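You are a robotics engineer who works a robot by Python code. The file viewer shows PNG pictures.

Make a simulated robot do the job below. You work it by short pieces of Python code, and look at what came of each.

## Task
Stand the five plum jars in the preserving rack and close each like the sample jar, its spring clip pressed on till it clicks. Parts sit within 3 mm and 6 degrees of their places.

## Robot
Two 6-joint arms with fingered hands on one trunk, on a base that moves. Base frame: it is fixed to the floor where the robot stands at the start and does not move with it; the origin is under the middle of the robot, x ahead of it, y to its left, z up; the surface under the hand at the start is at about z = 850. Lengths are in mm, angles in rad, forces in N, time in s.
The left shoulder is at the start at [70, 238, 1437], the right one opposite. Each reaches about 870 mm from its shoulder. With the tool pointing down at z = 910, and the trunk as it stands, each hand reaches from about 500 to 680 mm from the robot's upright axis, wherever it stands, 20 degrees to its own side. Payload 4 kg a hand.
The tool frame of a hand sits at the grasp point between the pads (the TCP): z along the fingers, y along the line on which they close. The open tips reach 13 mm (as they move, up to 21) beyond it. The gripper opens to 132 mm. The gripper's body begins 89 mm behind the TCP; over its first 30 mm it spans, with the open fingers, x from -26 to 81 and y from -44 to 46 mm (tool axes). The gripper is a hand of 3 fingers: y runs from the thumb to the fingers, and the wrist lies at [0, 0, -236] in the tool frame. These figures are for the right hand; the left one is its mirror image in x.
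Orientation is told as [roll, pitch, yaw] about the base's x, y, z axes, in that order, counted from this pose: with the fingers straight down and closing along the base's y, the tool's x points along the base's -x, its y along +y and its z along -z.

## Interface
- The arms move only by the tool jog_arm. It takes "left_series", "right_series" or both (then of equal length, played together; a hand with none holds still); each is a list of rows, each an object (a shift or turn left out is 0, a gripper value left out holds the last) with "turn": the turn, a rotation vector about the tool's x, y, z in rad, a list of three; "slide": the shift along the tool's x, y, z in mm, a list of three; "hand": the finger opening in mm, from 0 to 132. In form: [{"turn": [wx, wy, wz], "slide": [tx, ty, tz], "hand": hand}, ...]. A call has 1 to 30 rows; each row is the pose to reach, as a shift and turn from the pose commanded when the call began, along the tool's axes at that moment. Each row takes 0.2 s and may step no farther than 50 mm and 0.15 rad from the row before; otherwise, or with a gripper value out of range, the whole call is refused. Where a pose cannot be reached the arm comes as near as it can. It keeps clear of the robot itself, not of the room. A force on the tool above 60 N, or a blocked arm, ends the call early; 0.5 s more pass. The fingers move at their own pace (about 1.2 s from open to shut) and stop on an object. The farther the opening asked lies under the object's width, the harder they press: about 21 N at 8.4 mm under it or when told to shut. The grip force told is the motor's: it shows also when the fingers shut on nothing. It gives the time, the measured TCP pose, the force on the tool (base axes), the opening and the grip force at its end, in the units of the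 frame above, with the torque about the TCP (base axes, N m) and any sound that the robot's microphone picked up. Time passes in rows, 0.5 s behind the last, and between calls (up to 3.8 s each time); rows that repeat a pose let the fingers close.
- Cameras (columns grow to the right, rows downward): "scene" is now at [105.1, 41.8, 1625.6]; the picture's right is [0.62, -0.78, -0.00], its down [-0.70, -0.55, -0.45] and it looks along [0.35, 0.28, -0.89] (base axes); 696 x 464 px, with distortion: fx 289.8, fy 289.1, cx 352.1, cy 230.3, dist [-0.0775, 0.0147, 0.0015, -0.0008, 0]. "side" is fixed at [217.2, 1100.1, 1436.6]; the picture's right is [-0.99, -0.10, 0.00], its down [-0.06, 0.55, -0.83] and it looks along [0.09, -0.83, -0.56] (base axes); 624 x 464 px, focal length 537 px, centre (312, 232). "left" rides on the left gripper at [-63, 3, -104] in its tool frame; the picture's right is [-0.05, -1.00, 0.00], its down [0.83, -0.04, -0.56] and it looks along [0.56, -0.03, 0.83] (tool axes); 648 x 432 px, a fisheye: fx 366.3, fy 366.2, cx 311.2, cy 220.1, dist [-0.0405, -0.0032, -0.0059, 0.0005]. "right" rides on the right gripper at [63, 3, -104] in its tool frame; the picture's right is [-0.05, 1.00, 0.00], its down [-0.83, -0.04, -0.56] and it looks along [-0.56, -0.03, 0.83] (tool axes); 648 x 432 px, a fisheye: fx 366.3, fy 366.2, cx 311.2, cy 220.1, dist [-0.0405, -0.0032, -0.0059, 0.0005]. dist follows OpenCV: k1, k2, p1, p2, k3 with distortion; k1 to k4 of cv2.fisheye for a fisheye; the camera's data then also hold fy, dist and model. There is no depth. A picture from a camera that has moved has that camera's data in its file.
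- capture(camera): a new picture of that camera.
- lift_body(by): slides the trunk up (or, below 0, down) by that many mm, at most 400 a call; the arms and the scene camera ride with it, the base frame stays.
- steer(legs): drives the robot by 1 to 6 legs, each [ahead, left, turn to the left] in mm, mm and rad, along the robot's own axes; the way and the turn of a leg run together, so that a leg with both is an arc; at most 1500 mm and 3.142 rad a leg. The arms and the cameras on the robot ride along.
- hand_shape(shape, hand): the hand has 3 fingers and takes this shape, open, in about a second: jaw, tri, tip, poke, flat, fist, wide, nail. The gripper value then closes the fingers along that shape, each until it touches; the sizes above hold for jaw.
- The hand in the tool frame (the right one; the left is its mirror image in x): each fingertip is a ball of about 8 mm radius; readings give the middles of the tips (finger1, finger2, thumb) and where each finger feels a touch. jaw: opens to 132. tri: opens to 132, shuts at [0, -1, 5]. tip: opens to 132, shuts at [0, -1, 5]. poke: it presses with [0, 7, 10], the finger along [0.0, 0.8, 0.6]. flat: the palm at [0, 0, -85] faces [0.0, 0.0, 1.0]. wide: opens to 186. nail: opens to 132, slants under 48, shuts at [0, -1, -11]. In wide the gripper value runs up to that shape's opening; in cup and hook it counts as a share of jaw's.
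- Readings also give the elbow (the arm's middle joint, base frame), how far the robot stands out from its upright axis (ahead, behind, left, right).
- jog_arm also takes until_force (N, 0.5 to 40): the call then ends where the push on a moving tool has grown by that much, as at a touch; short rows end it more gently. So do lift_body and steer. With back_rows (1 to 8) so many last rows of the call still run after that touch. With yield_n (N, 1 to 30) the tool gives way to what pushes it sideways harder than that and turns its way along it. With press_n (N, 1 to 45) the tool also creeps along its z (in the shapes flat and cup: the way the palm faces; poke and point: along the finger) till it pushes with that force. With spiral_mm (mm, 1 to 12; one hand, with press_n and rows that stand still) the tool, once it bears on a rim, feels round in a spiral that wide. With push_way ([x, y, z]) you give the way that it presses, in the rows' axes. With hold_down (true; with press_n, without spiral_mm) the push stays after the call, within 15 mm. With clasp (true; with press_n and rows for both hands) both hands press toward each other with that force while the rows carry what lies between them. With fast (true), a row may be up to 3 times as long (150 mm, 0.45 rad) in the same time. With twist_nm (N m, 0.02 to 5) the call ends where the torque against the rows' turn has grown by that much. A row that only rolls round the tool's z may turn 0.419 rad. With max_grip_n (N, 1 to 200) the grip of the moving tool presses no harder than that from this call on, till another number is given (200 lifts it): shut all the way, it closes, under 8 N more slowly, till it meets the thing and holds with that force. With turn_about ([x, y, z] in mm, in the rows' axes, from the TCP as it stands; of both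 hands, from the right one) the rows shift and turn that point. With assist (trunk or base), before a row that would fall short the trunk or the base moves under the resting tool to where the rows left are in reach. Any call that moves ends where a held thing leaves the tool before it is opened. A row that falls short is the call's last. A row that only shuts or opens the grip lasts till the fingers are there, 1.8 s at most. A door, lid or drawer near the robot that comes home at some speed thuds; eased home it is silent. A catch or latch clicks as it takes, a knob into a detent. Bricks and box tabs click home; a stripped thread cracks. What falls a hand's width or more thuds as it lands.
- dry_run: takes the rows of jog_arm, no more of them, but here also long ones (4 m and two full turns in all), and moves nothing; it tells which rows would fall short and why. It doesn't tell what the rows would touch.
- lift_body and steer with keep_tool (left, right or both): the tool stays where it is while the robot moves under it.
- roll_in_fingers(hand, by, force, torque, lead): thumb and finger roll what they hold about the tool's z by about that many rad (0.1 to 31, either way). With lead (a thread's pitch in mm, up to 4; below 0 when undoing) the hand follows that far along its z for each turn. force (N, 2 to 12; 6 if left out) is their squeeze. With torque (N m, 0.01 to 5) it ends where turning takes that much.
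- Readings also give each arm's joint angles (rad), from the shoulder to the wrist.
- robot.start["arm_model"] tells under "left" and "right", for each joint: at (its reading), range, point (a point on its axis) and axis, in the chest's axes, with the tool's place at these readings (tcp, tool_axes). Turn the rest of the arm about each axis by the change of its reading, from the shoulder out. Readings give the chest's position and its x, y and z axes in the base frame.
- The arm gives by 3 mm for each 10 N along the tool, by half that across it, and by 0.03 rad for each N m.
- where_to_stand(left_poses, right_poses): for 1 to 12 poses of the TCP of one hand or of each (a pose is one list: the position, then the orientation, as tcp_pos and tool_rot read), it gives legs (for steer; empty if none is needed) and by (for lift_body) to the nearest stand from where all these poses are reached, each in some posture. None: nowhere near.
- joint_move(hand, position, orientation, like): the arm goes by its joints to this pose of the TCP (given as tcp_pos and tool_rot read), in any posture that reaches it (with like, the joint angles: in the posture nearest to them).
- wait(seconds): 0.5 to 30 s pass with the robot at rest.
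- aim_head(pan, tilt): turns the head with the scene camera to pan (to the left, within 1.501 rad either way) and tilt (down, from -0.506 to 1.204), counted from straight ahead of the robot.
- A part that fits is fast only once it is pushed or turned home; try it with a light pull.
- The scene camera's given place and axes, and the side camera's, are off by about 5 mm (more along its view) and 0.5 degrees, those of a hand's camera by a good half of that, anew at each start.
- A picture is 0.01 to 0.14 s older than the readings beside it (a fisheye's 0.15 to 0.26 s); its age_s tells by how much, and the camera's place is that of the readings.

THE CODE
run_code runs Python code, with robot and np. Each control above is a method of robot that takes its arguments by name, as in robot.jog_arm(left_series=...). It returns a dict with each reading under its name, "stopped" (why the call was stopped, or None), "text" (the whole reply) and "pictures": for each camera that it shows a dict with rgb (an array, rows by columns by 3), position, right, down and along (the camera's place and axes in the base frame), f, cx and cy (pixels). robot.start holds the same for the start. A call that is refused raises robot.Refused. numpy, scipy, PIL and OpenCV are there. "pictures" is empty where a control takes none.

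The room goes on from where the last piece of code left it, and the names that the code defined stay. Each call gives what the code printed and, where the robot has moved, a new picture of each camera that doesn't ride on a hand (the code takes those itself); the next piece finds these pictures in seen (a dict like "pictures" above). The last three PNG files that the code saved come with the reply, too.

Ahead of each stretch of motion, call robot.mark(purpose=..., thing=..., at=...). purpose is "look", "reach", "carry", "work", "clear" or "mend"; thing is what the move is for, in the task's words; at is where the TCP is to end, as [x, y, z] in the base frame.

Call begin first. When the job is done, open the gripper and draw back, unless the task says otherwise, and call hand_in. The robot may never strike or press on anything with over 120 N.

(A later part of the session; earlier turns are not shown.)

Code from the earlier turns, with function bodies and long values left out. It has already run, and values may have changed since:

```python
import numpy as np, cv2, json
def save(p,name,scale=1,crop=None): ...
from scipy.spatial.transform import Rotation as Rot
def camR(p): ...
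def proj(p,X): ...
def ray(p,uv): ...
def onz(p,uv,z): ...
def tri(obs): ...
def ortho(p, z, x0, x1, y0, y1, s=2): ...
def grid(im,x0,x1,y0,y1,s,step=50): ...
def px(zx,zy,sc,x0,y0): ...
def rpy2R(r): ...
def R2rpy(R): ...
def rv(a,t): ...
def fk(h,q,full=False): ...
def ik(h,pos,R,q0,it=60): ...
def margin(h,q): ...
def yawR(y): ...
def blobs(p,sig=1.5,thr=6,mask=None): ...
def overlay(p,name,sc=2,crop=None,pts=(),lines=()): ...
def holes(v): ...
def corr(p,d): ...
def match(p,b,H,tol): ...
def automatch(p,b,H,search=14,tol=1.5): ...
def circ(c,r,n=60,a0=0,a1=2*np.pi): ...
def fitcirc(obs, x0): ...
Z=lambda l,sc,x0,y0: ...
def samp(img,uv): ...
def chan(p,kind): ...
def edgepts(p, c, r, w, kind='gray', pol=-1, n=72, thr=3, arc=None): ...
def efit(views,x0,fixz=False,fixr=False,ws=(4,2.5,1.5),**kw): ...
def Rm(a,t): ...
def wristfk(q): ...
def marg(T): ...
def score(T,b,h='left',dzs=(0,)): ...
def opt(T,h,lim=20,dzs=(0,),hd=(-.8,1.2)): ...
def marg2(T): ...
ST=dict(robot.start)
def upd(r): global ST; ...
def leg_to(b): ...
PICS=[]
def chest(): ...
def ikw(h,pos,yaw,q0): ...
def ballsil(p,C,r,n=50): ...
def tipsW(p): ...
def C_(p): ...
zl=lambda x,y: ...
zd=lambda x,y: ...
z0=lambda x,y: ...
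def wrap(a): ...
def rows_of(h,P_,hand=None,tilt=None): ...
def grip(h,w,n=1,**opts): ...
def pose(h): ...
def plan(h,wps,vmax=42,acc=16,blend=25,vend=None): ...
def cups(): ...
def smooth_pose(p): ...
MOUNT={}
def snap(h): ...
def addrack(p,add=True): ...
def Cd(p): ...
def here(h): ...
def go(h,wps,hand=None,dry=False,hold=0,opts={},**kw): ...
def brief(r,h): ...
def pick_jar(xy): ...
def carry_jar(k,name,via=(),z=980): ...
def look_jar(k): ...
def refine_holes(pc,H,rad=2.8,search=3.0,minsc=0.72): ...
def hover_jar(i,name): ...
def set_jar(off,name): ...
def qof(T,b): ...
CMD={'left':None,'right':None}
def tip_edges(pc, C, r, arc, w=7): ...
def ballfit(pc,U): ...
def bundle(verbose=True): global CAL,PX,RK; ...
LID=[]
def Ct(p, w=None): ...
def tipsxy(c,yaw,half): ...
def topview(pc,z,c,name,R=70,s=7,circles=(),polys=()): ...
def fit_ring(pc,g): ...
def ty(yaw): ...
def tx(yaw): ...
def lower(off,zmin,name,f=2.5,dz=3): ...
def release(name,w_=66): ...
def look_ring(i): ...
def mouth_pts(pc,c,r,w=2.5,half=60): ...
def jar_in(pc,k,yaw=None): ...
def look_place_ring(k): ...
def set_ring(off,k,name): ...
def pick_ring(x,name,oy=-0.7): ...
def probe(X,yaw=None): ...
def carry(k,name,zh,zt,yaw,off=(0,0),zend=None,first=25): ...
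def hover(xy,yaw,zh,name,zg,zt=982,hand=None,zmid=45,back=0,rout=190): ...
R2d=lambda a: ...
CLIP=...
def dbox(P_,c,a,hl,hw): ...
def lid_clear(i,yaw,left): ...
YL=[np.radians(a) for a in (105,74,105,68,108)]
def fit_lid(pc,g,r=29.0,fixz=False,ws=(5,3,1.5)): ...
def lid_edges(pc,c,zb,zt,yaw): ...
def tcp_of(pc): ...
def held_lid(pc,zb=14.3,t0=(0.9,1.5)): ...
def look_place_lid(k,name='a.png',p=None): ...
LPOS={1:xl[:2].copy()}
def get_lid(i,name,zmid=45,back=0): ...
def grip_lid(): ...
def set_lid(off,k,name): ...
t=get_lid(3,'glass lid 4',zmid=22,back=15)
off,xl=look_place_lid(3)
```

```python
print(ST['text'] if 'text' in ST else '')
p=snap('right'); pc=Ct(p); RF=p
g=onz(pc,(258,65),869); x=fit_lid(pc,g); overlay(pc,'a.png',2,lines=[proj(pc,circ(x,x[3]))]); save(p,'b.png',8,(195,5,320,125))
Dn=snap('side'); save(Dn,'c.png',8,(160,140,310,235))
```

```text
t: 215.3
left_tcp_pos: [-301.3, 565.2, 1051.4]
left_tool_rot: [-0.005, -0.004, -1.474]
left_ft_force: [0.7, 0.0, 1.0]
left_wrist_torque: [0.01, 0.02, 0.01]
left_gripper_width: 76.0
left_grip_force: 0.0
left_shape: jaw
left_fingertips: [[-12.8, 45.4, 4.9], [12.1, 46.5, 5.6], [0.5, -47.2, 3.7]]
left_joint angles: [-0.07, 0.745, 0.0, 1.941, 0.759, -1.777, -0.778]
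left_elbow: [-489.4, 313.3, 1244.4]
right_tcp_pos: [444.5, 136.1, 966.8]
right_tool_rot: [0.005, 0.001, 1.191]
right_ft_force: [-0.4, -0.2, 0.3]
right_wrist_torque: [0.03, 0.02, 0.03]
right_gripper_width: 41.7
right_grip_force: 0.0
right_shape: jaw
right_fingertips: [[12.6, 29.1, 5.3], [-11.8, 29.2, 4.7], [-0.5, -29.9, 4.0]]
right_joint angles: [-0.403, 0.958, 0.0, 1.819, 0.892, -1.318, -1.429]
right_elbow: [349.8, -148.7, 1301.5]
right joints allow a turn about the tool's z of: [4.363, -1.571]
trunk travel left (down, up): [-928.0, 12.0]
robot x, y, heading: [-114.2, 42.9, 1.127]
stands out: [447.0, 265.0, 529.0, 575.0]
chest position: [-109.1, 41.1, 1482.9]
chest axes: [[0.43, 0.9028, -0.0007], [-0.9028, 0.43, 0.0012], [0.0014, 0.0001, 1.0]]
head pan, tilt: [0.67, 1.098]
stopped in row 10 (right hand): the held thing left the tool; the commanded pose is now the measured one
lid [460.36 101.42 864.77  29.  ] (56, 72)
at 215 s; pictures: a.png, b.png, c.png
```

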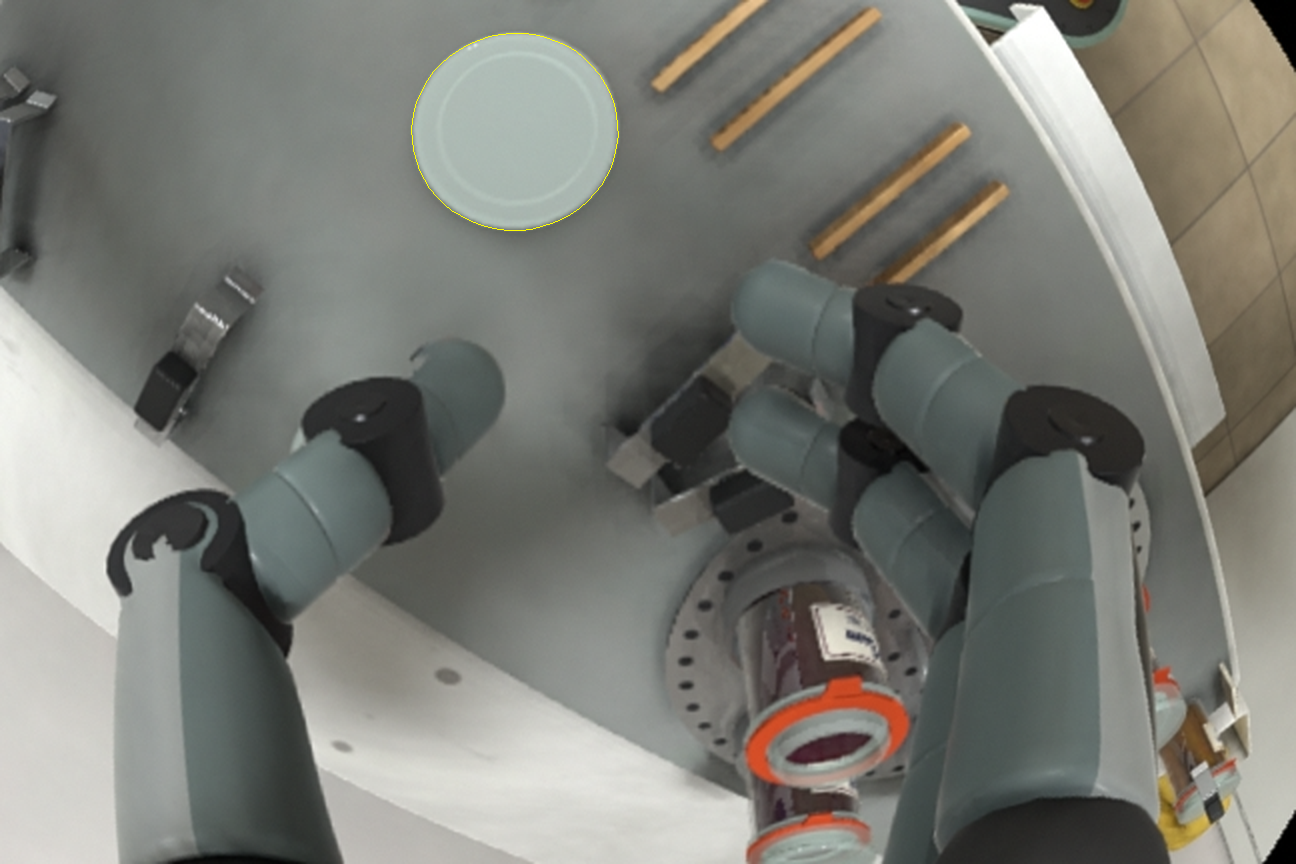

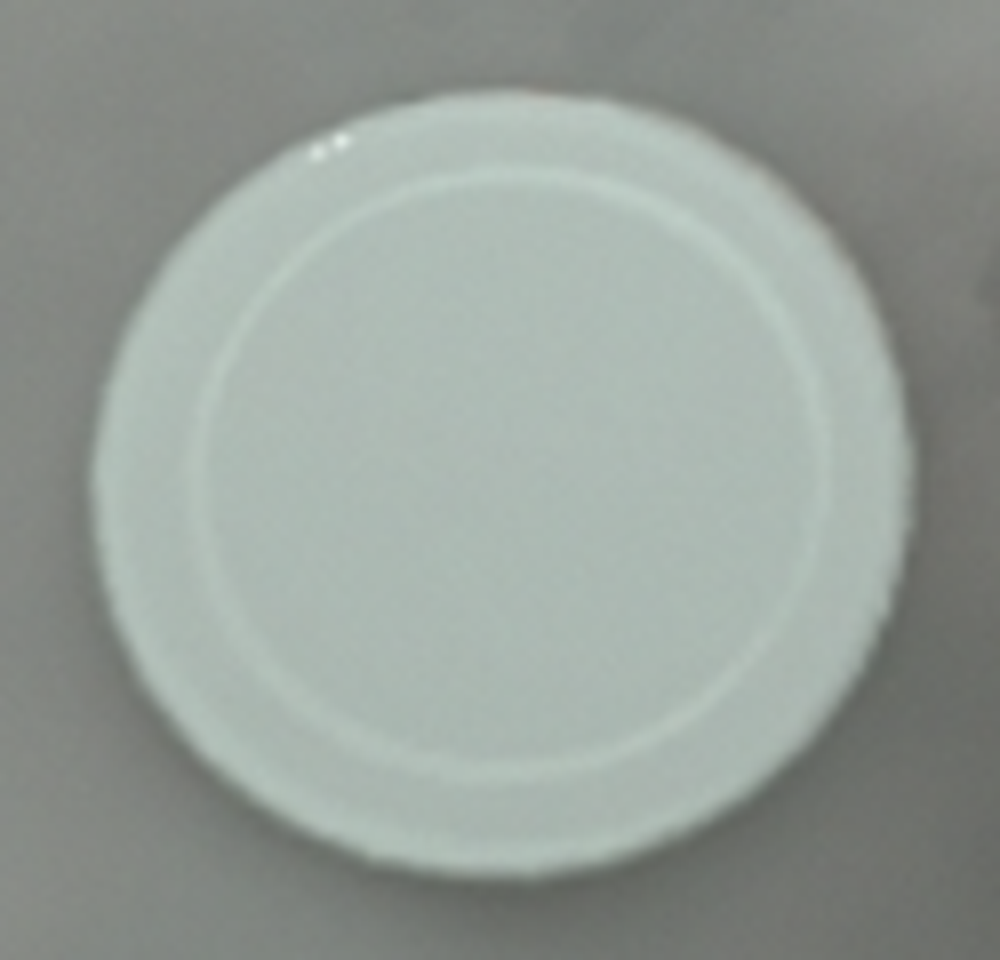

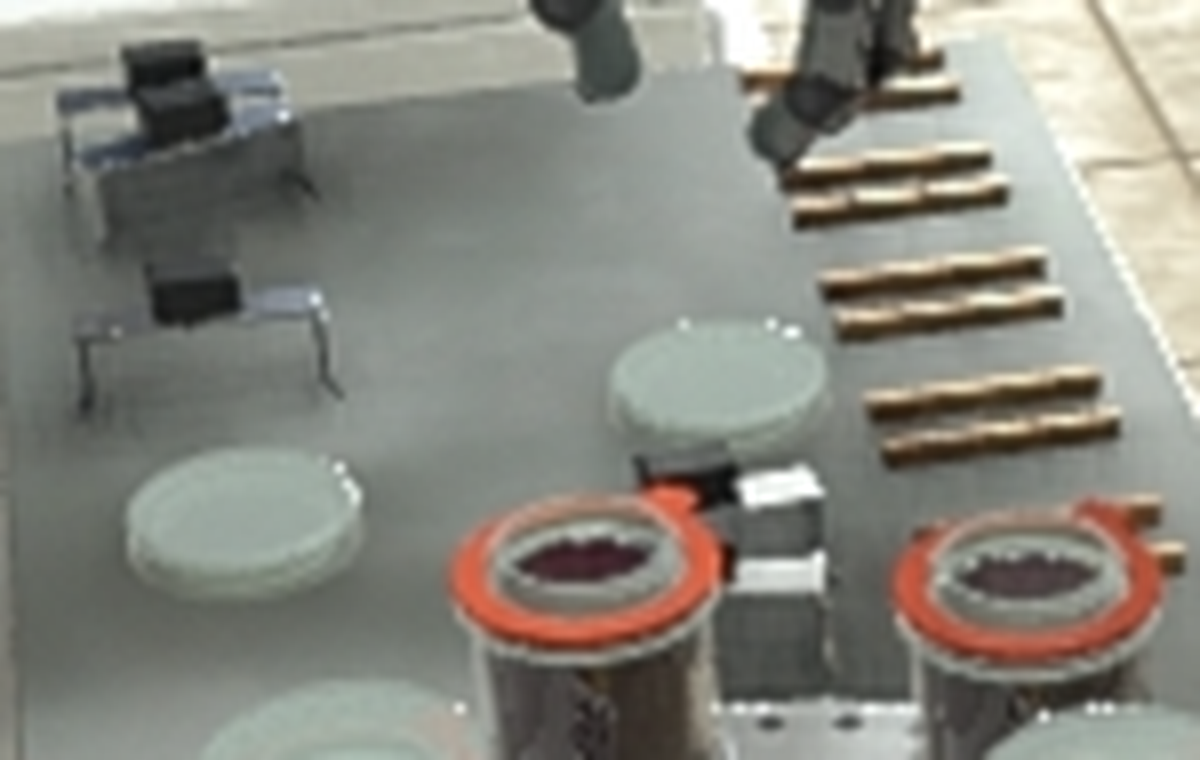

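```python
TILT={'left':0.0,'right':0.0}; TILTC={'left':0.0,'right':0.0}
def Rx(a): return Rot.from_euler('x',a).as_matrix()
def pose(h):
    if CMD[h] is None: return np.array(ST[h+'_tcp_pos'],float),rpy2R(ST[h+'_tool_rot'])
    return CMD[h][:3].copy(),yawR(CMD[h][3])@Rx(TILTC[h])
def rows_of(h,P_,hand=None):
    p0,Rn=pose(h); rows=[]
    for i,w in enumerate(P_):
        R=yawR(w[3])@Rx(TILTC[h]+(TILT[h]-TILTC[h])*min(1,(i+1)/4,) if len(P_)>4 else TILT[h])
        row={'slide':(Rn.T@(w[:3]-p0)).tolist(),'turn':Rot.from_matrix(Rn.T@R).as_rotvec().tolist()}
        hv=hand(i,w) if callable(hand) else hand
        if hv is not None: row['hand']=float(hv)
        rows.append(row)
    return rows
def go(h,wps,hand=None,dry=False,hold=0,opts={},**kw):
    P_=plan(h,wps,**kw); P_=np.r_[P_,np.tile(P_[-1],(hold,1))] if hold else P_
    rows=rows_of(h,P_,hand)
    if dry:
        r=robot.dry_run(**{h+'_series':rows[:30]}); t=r['text'].split('\n')[0]
        if 'every row is in reach' not in t: print(len(rows),r['text']); raise RuntimeError('reach')
        return r
    assert len(rows)<=30,len(rows)
    r=upd(robot.jog_arm(**{h+'_series':rows},**opts)); brief(r,h); TILTC[h]=TILT[h]
    if r['stopped'] or 'press_n' in opts: CMD[h]=None
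    else:
        CMD[h]=P_[-1].copy(); ms=np.array(r[h+'_tcp_pos'])-P_[-1][:3]; print('   miss',ms)
        if np.linalg.norm(r[h+'_ft_force'])<1.5 and np.abs(ms).max()<3 and 'until_force' not in opts: CMD[h][:3]+=0.25*ms
    if r['stopped'] and 'left the tool' in r['stopped']: raise RuntimeError('lost')
    return r
def Ct(p,w=None):
    h=p['cam']; w=here(h) if w is None else w; mp,mR=MOUNT[h]; e=R2rpy(yawR(w[3])@Rx(TILTC[h]))
    Rt=rpy2R([p['rot'][0]*.6+e[0]*.4,p['rot'][1]*.6+e[1]*.4,w[3]]); q=dict(p); q['position']=w[:3]+Rt@mp; q['right'],q['down'],q['along']=mR@Rt.T
    return corr(q,CAL[h])
LID[3]=np.r_[x[:2]+[0,-0.5],869,29]
print(' '.join(f'{y}:{lid_clear(3,np.radians(y),[3,4]):.0f}' for y in range(-15,90,10)))
YL[3]=np.radians(30); TILT['right']=-0.015
robot.mark(purpose='mend',thing='glass lid 4',at=[LID[3][0],LID[3][1],874])
W=[[*LID[3][:2],935,YL[3]],[*LID[3][:2],897,YL[3]]]; kw=dict(vmax=25,acc=9,vend=4,blend=20)
go('right',W,dry=True,**kw); go('right',W,hand=71,**kw)
p=snap('right'); pc=Ct(p); x=fit_lid(pc,LID[3]); overlay(pc,'a.png',2,lines=[proj(pc,circ(x,x[3]))]); save(p,'b.png',6,(225,65,400,235))
```

```text
-15:4 -5:12 5:20 15:23 25:14 35:7 45:-0 55:-3 65:3 75:-1 85:-3
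t 217.8 pos [460.8 100.7 898.5] rot [0.011, -0.002, 0.526] F [-0.6, 0.8, 0.2] T [-0.02, 0.0, -0.01] w 70.1 g 0.0 stop:  [] 
   miss [ 0.44 -0.22  1.5 ]
lid [456.62 101.   873.89  29.  ] (21, 59)
at 218 s; pictures: scene, side, a.png, b.png
```

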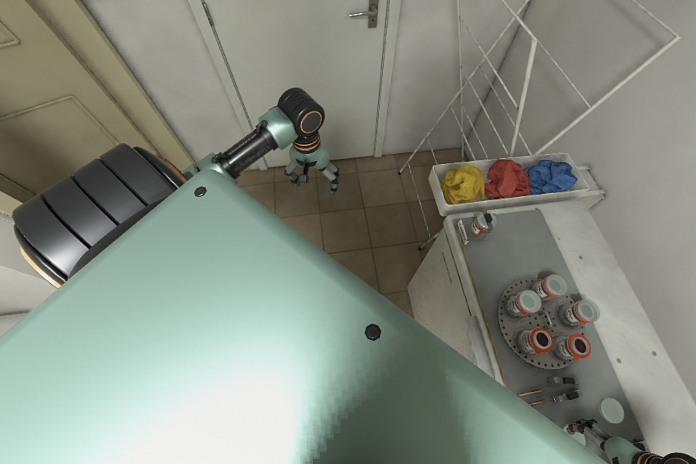

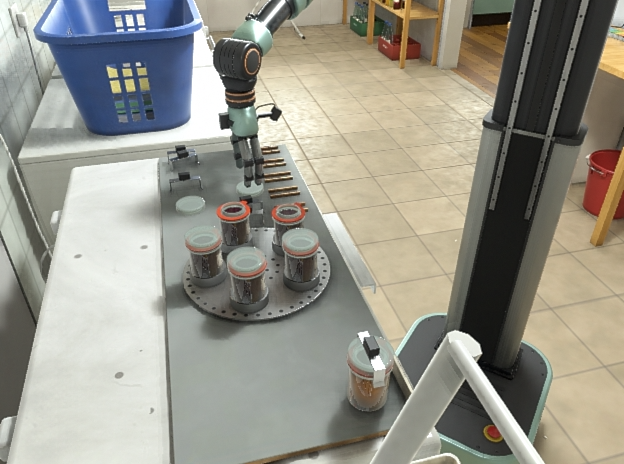

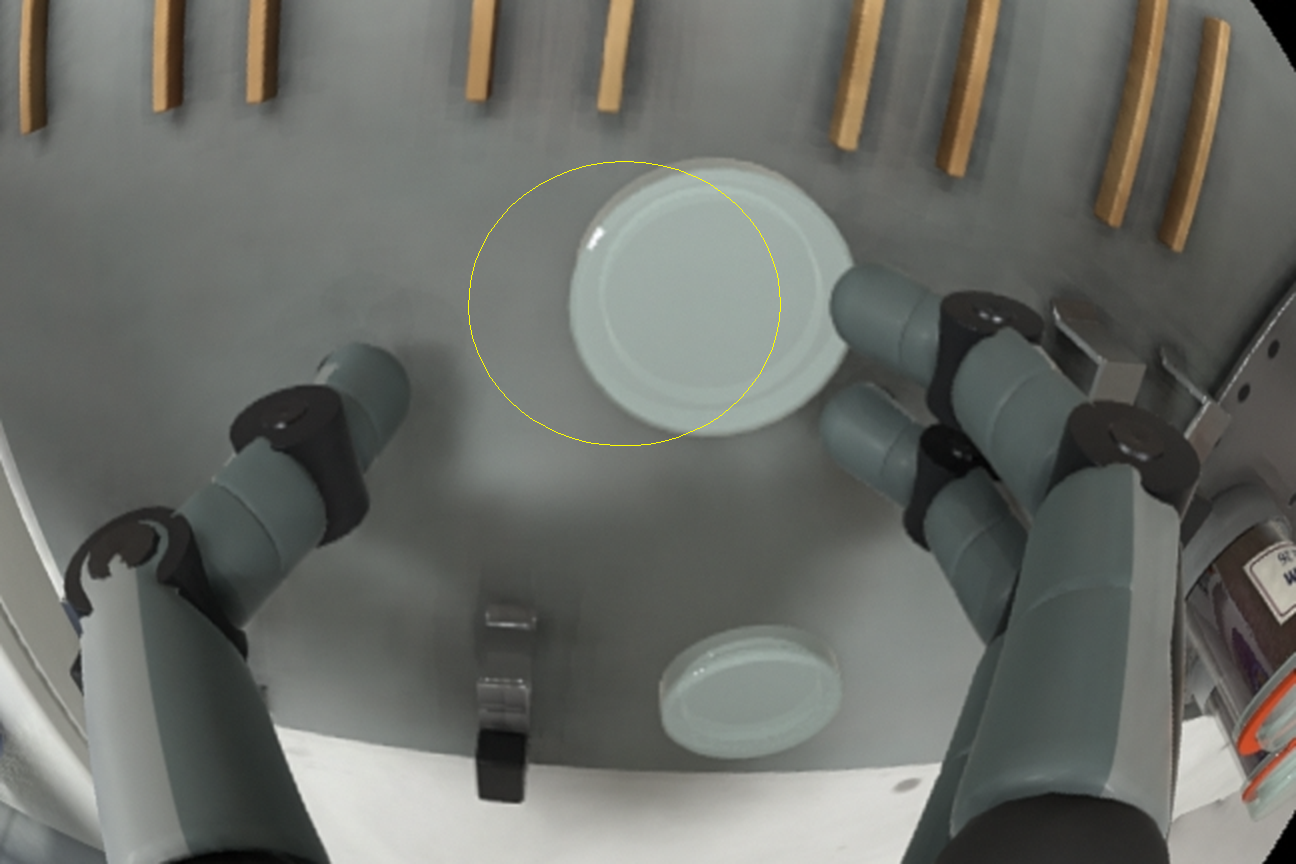

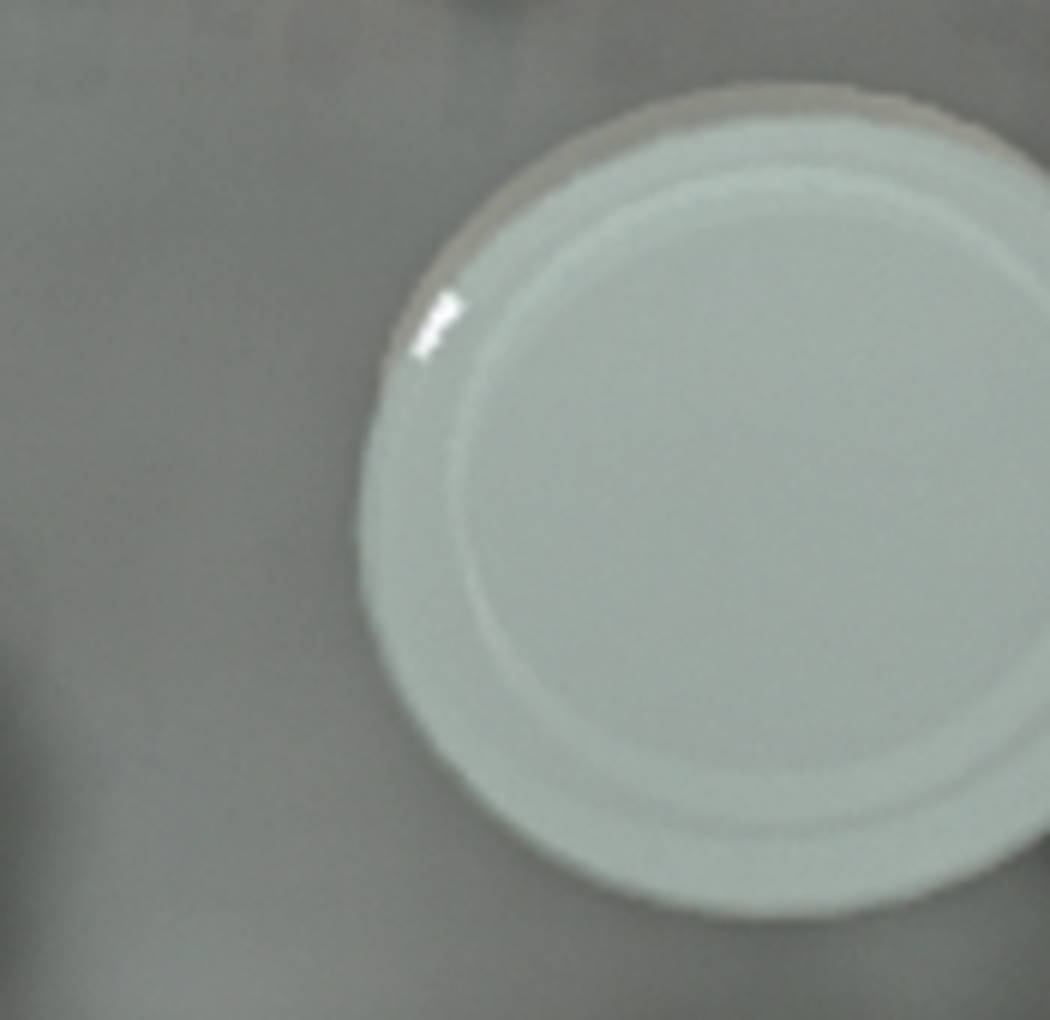

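```python
g=onz(pc,(356,150),869); x=fit_lid(pc,g); LID[3]=np.r_[x[:2],869,29]
print(' '.join(f'{y}:{lid_clear(3,np.radians(y),[3,4]):.0f}' for y in range(-15,90,10)))
def down_lid(x,yaw,name,purpose='reach'):
    xy=x[:2]-0.8*ty(yaw)
    robot.mark(purpose=purpose,thing=name,at=[*xy,874])
    r=go('right',[[*xy,892,yaw],[*xy,x[2]+2.5,yaw]],vmax=5,acc=10,vend=2,blend=3,opts=dict(until_force=6))
    p=snap('right'); w=here('right'); x1=fit_lid(Ct(p),[*w[:2],w[2]-5]); t=yawR(w[3]).T@(x1[:3]-w[:3]); print('in tool',t)
    assert 2<t[2]<8.5 and np.hypot(*t[:2])<4.5
def grip_lid():
    w=here('right'); r=upd(robot.jog_arm(right_series=[{'hand':42}],max_grip_n=7,press_n=3)); brief(r,'right'); CMD['right']=None
    assert 47<r['right_gripper_width']<56
    p=snap('right'); v,t=held_lid(C_(p)); return t
assert lid_clear(3,np.radians(22),[3,4])>8
YL[3]=np.radians(22)
down_lid(x,YL[3],'glass lid 4','mend')
t=grip_lid(); print(ST['right_fingertips'])
save(PICS[-1],'a.png',3,(170,50,450,290))
```

```text
lid [450.59 118.46 866.23  29.  ] (50, 71)
-15:-1 -5:6 5:8 15:7 25:8 35:4 45:-3 55:-9 65:-14 75:-9 85:-10
Traceback (most recent call last):
  File "code79", line 14, in <module>
    assert lid_clear(3,np.radians(22),[3,4])>8
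           ^^^^^^^^^^^^^^^^^^^^^^^^^^^^^^^^^^^
AssertionError
at 218 s; pictures: none, as the robot has not moved
```

```python
YL[3]=np.radians(22); print(lid_clear(3,YL[3],[3,4]))
down_lid(x,YL[3],'glass lid 4','mend')
t=grip_lid(); print(ST['right_fingertips'])
save(PICS[-1],'a.png',3,(170,50,450,290))
```

```text
7.709257867748164
t 220.2 pos [451.5 117.8 874.9] rot [0.011, 0.001, 0.384] F [1.2, 1.2, 0.2] T [-0.04, -0.01, 0.0] w 70.6 g 0.0 stop: stopped in row 9 (right hand): the force on the tool changed by as much as  [] [None, None, [-0.4, -50.3, 14.0]]
lid [450.74 117.93 869.48  29.  ] (52, 72)
in tool [0.66 0.4  5.42]
t 221.9 pos [451.6 118.9 873.6] rot [0.009, 0.001, 0.387] F [0.2, 0.2, 2.0] T [-0.02, -0.03, 0.03] w 51.3 g 7.2 stop:  [] [[10.4, 28.4, 6.5], [-8.6, 26.2, 5.1], [-0.3, -30.4, 5.9]]
lid bottom [450.42 118.57 860.14] in tool [ 0.78  0.85 14.3 ] 25 25 51
[[11.3, 33.9, 5.2], [-12.2, 32.8, 5.6], [-0.4, -34.4, 4.6]]
at 222 s; pictures: scene, side, a.png
```

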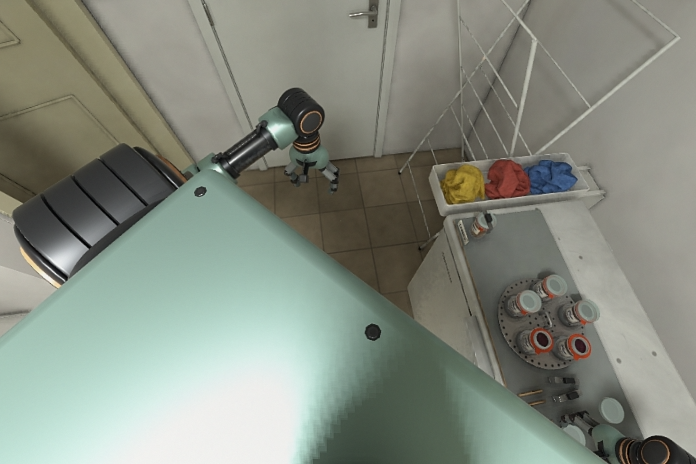

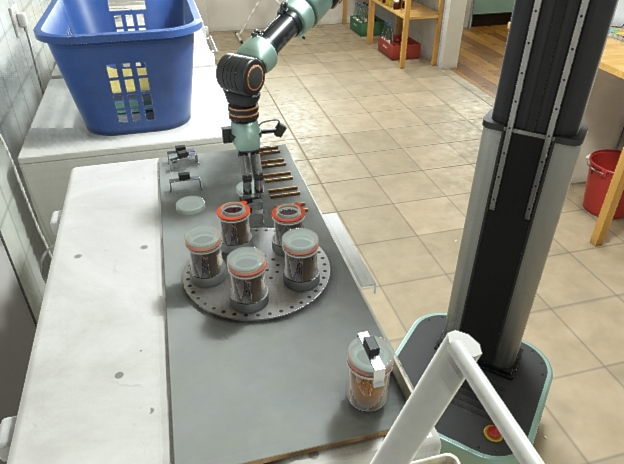

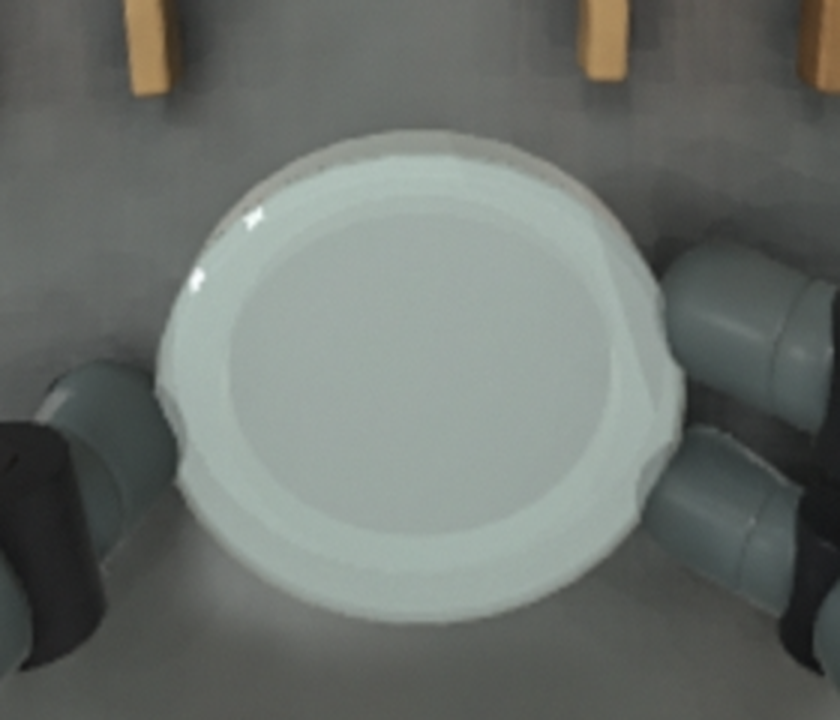

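```python
carry(3,'glass lid 4',966,985,YL[3],t[:2],952,first=30)
off,xl=look_place_lid(3)
```

```text
t 225.7 pos [340.4 317.6 965.1] rot [0.017, 0.001, 0.385] F [0.2, 0.0, -1.2] T [0.01, 0.01, 0.03] w 51.0 g 6.7 stop:  [] [[8.9, 28.2, 5.8], [-9.1, 27.1, 4.8], [-0.6, -27.6, 3.4]]
   miss [ 1.86 -3.08 -0.9 ]
holes 17 pose fix [ 1.89 -1.6  -0.27] [-0.02  0.   -0.06]
lid bottom [337.56 318.84 951.22] in tool [ 0.82  0.62 14.14] 25 24 45
off [ 0.07 -2.34] lid bottom z 951.217178450401
at 226 s; pictures: scene, side, a.png
```

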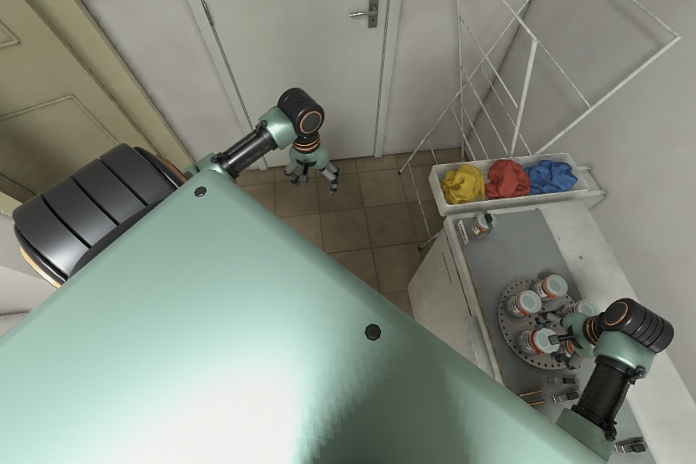

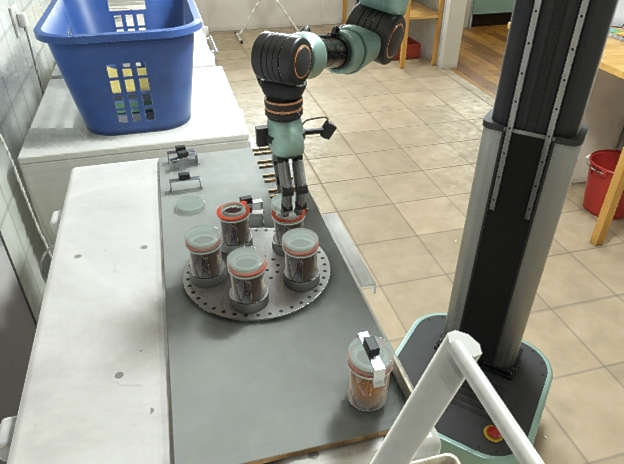

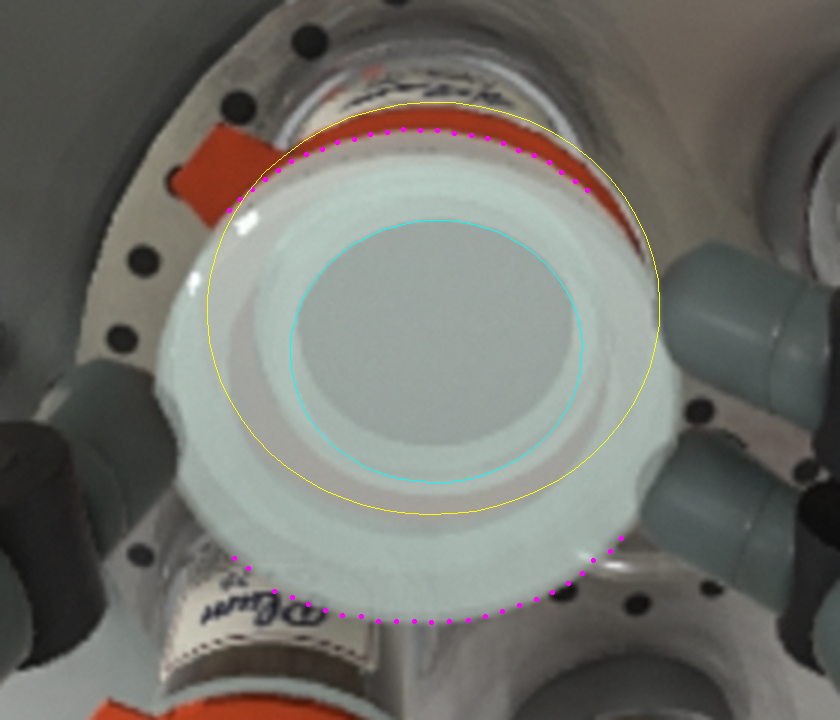

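```python
set_lid(off*0.75,3,'glass lid 4')
YL[4]=np.radians(80); print(lid_clear(4,YL[4],[4]))
hover(LID[4][:2]+[-1.5,1.8],YL[4],897,'glass lid 5',874,zt=985)
p=snap('right'); pc=Ct(p); x=fit_lid(pc,[LID[4][0]-1.5,LID[4][1]+2,869]); overlay(pc,'c.png',1.5,lines=[proj(pc,circ(x,x[3]))])
assert efit.q[0]>40 and 864<x[2]<873 and np.linalg.norm(x[:2]-here('right')[:2])<6
down_lid(x,YL[4],'glass lid 5')
t=grip_lid(); assert t[2]<14.9
carry(4,'glass lid 5',966,982,YL[4],t[:2],952,first=30)
off,xl=look_place_lid(4)
```

```text
t 227.4 pos [338.4 320.6 953.1] rot [0.017, 0.001, 0.385] F [0.4, -0.1, 1.0] T [-0.01, -0.01, -0.04] w 51.0 g 6.8 stop: stopped in row 6 (right hand): the force on the tool changed by as much as  [] [[10.2, 27.9, 4.8], [-9.4, 26.6, 5.1], [-0.4, -27.7, 4.9]]
holes 16 pose fix [ 0.03 -0.71  0.24] [-0.07 -0.01 -0.09]
lid bottom [337.81 320.86 938.87] in tool [ 0.73  0.4  14.27] 24 24 47
off [ 0.31 -0.32] lid bottom z 938.8704926097184
t 228.6 pos [338.1 319.6 953.3] rot [0.017, 0.001, 0.385] F [0.7, 0.0, 0.2] T [0.02, -0.01, -0.01] w 70.4 g 0.2 stop:  [] 
   tips [[11.9, 42.6, 5.1], [-11.4, 42.5, 5.0], [0.5, -43.8, 3.9]]
17.4808339441205
t 232.8 pos [558.8 197.4 896.9] rot [0.01, -0.002, 1.395] F [0.2, -0.3, 1.0] T [0.04, -0.01, -0.02] w 70.4 g 0.2 stop:  [] 
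   miss [ 1.29 -0.96 -0.1 ]
lid [554.72 198.64 868.49  29.  ] (58, 70)
t 234.5 pos [556.2 198.  874.3] rot [0.009, -0.004, 1.396] F [0.4, -0.2, 3.8] T [-0.01, -0.01, 0.0] w 70.4 g 0.0 stop:  [] [[13.7, 45.2, 14.4], None, [0.9, -50.5, 13.0]]
   miss [ 0.69 -0.51  3.31]
lid [555.52 197.64 866.6   29.  ] (57, 72)
in tool [ 0.85 -0.17  4.39]
t 235.2 pos [557.  200.3 875.5] rot [0.004, -0.005, 1.395] F [0.9, -0.3, 6.1] T [-0.01, 0.06, 0.01] w 54.1 g 7.2 stop:  [] [[12.0, 34.7, 13.4], [-10.9, 33.5, 12.1], [1.0, -36.3, 11.1]]
lid bottom [556.7  199.14 861.05] in tool [ 1.05  0.11 14.2 ] 25 25 51
t 238.3 pos [433.9 325.  965.1] rot [0.023, 0.007, 1.396] F [0.4, 0.8, -0.7] T [-0.01, 0.04, 0.04] w 52.2 g 7.3 stop:  [] [[9.8, 27.8, 5.0], [-10.2, 27.6, 6.7], [-0.7, -27.6, 4.5]]
   miss [-0.74 -0.61 -0.9 ]
holes 13 pose fix [ 0.03 -0.76 -0.23] [ 0.01 -0.04 -0.03]
lid bottom [433.29 323.48 950.32] in tool [ 0.68  0.57 14.84] 25 25 50
off [-1.05 -1.11] lid bottom z 950.324642833299
at 238 s; pictures: scene, side, b.png, c.png, a.png
```

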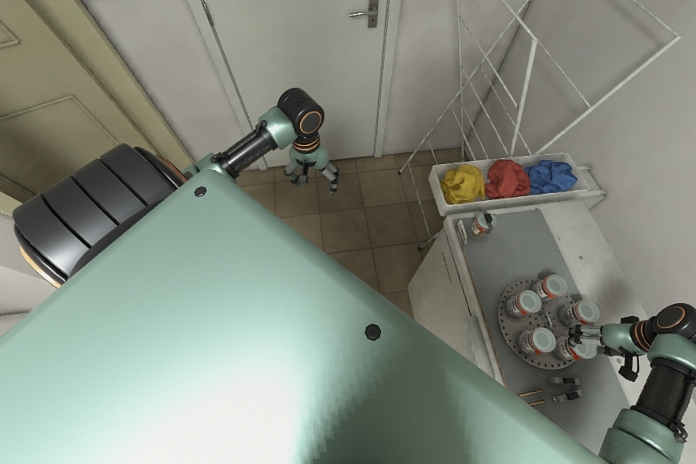

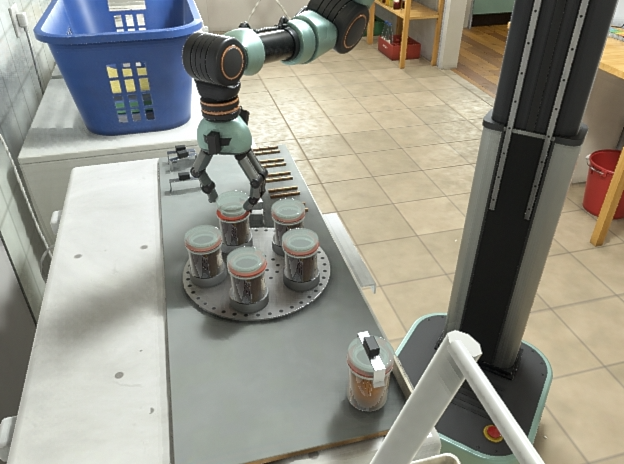

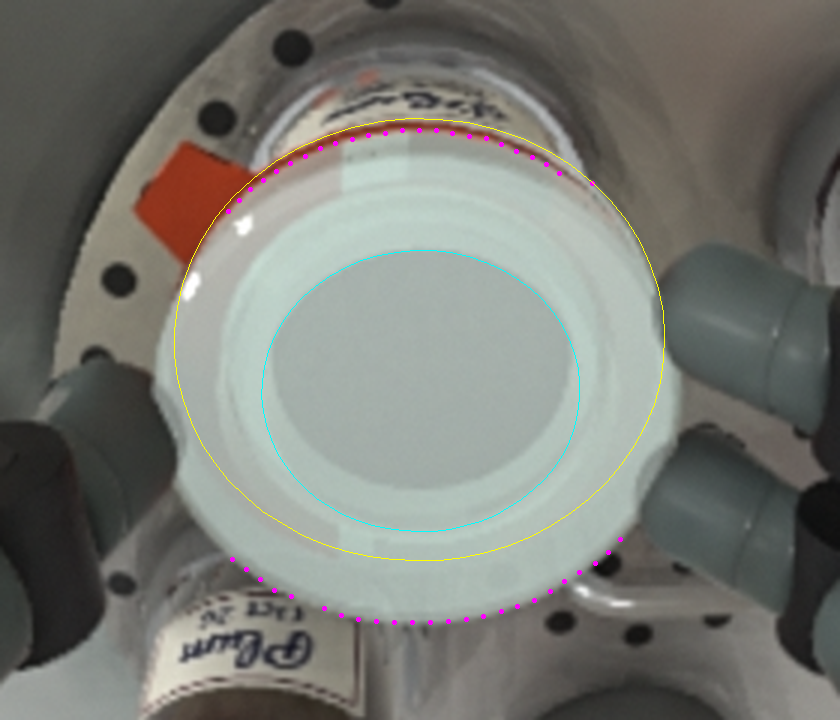

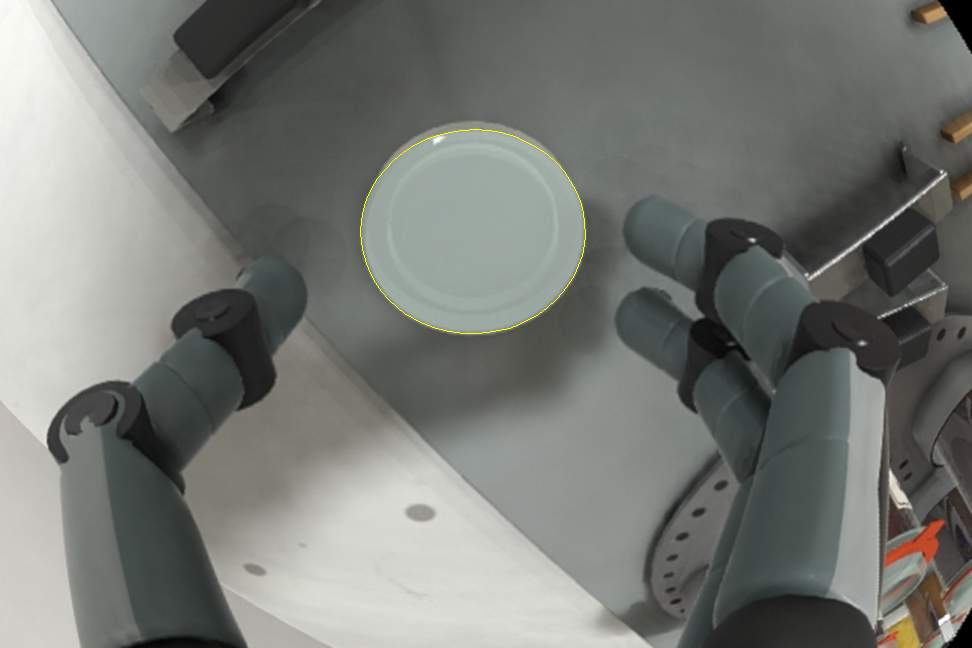

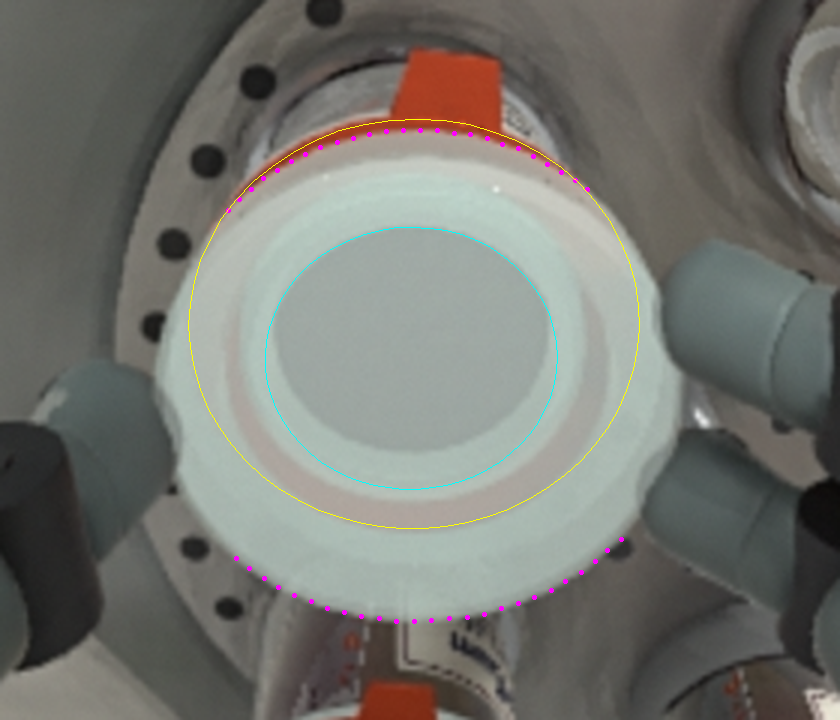

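```python
set_lid(off*0.75,4,'glass lid 5')
TILT['right']=0.0
w=here('right'); cl=CLIP[2]; yc=cl[2]+np.pi/2
robot.mark(purpose='reach',thing='spring clip 1',at=[cl[0],cl[1],899])
W=[[w[0],w[1],990,w[3]],[cl[0]-25,cl[1]+32,990,yc],[cl[0],cl[1],965,yc]]; kw=dict(vmax=40,acc=10,vend=6,blend=[18,30])
go('right',W,dry=True,**kw); go('right',W,**kw)
r=upd(robot.hand_shape(shape='tip',hand='right')); brief(r,'right'); print(r['right_fingertips'],r['right_shape'])
p=snap('right'); RC0=p; save(p,'a.png',2)
```

```text
t 240.0 pos [435.  325.9 954.2] rot [0.023, 0.007, 1.396] F [-1.3, 0.1, 0.6] T [0.03, -0.03, -0.01] w 51.9 g 7.1 stop: stopped in row 6 (right hand): the force on the tool changed by as much as  [] [[9.5, 27.9, 5.0], [-10.3, 27.3, 6.1], [-0.8, -27.2, 4.1]]
holes 14 pose fix [ 0.26 -1.5   1.81] [-0.04 -0.01 -0.08]
lid bottom [433.81 324.76 938.78] in tool [ 0.7   0.57 13.73] 20 24 35
off [-0.53  0.17] lid bottom z 938.7818032139324
t 241.2 pos [434.8 325.6 954.1] rot [0.023, 0.007, 1.396] F [0.2, 0.5, -0.2] T [0.03, 0.03, -0.01] w 69.9 g 0.0 stop:  [] 
   tips [[11.4, 43.7, 4.2], [-12.8, 43.7, 5.0], [0.3, -43.9, 3.2]]
t 244.3 pos [588.8 128.8 963.8] rot [0.0, -0.004, 1.953] F [0.4, -0.2, 0.2] T [-0.01, 0.01, 0.02] w 70.0 g 0.1 stop:  [] 
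   miss [ 1.8 -0.2 -1.2]
t 245.2 pos [588.7 129.1 964. ] rot [-0.002, -0.004, 1.953] F [-0.9, 1.0, 0.0] T [-0.01, 0.01, 0.0] w 130.1 g 0.1 stop:  [] 
[[12.1, 71.8, 6.0], [-12.5, 73.3, 4.7], [0.2, -73.9, 5.3]] tip
at 245 s; pictures: scene, side, b.png, a.png
```

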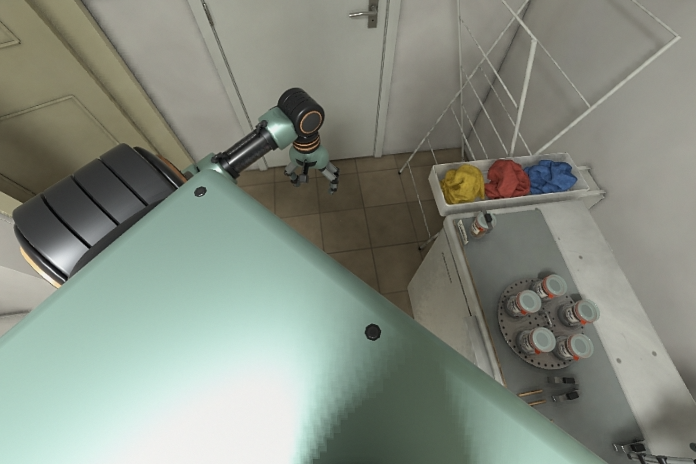

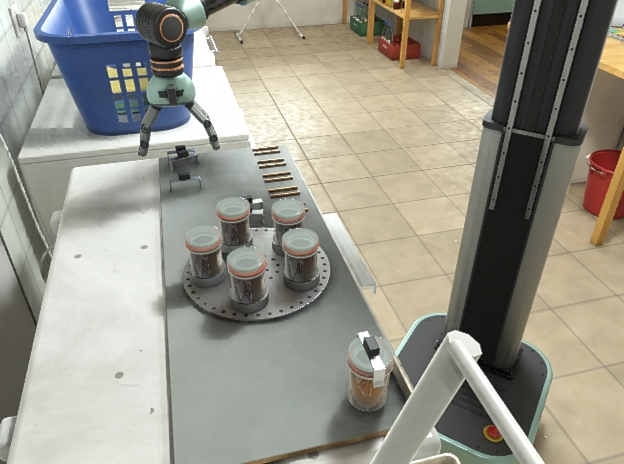

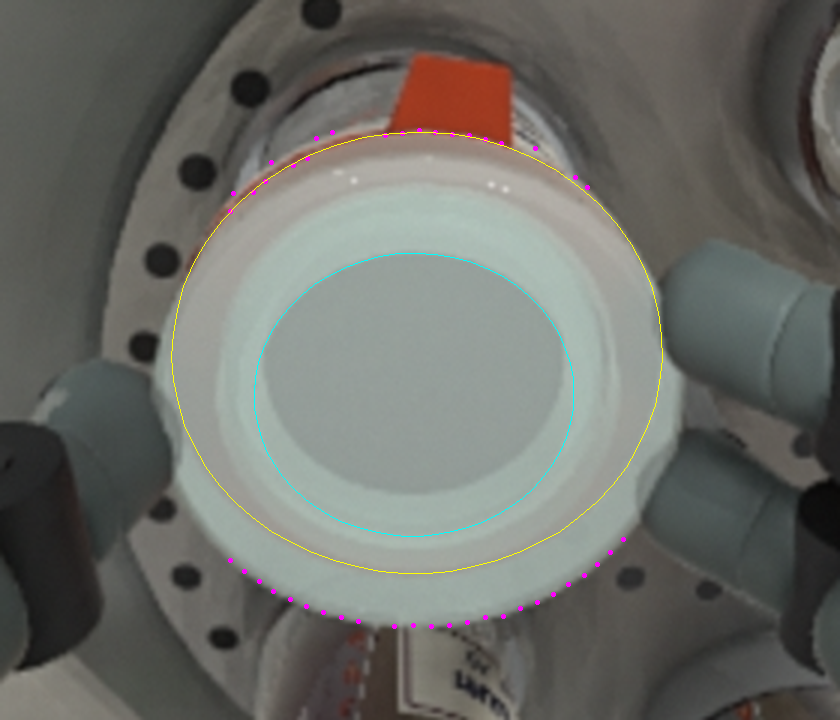

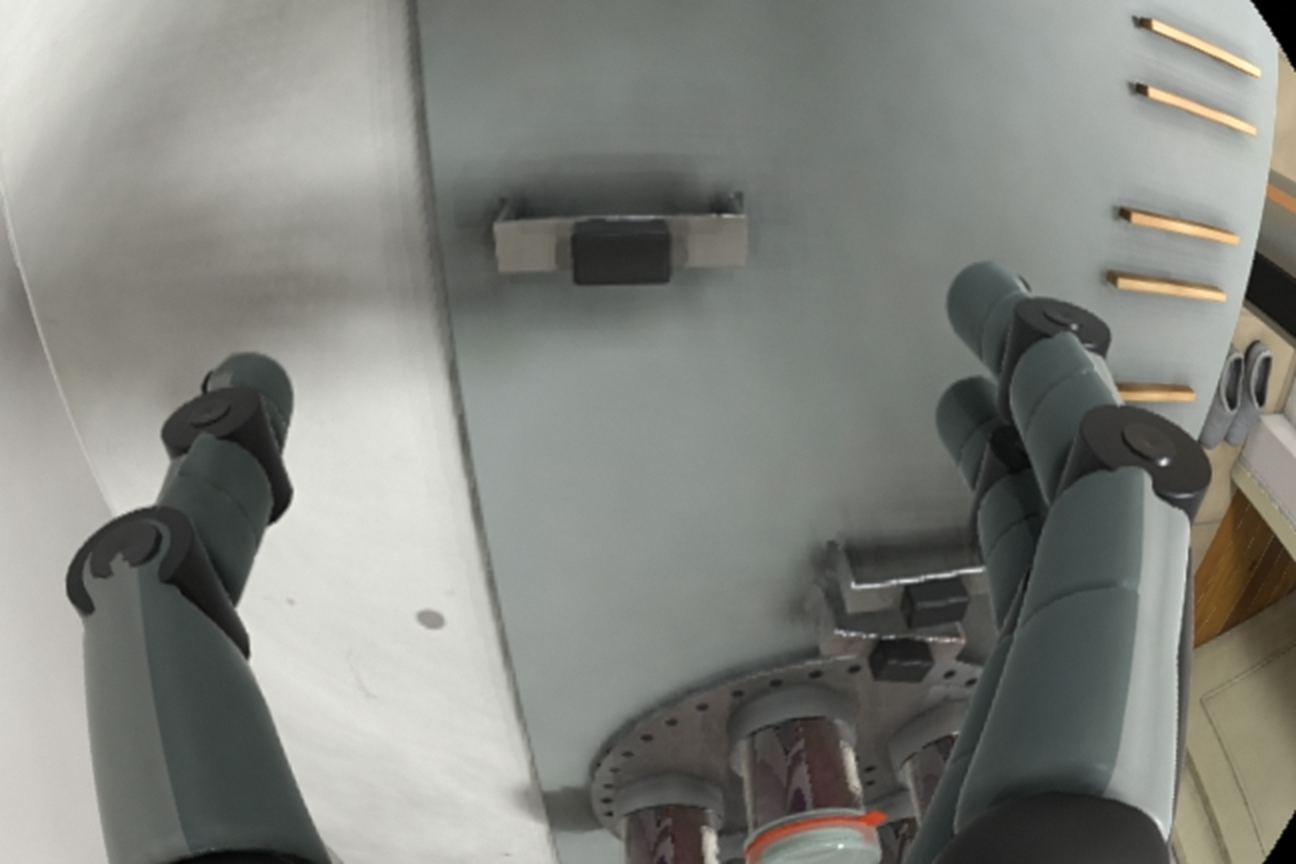

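```python
r=go('right',[[cl[0],cl[1],927,yc]],hand=40,vmax=12,acc=6,vend=3); print(r['right_fingertips'])
p=snap('right'); RC1=p; save(p,'a.png',2); save(p,'b.png',5,(200,60,420,250))
Dn=snap('side'); save(Dn,'c.png',9,(135,95,235,200))
```

```text
t 247.1 pos [588.3 127.8 924.3] rot [0.0, -0.004, 1.953] F [0.4, -0.4, -0.5] T [0.0, -0.02, 0.0] w 45.4 g 0.1 stop:  [] 
   miss [ 1.3 -1.2 -2.7]
[[12.5, 26.8, 5.0], [-12.5, 26.6, 4.9], [-0.5, -34.7, 3.9]]
at 247 s; pictures: scene, side, a.png, b.png, c.png
```

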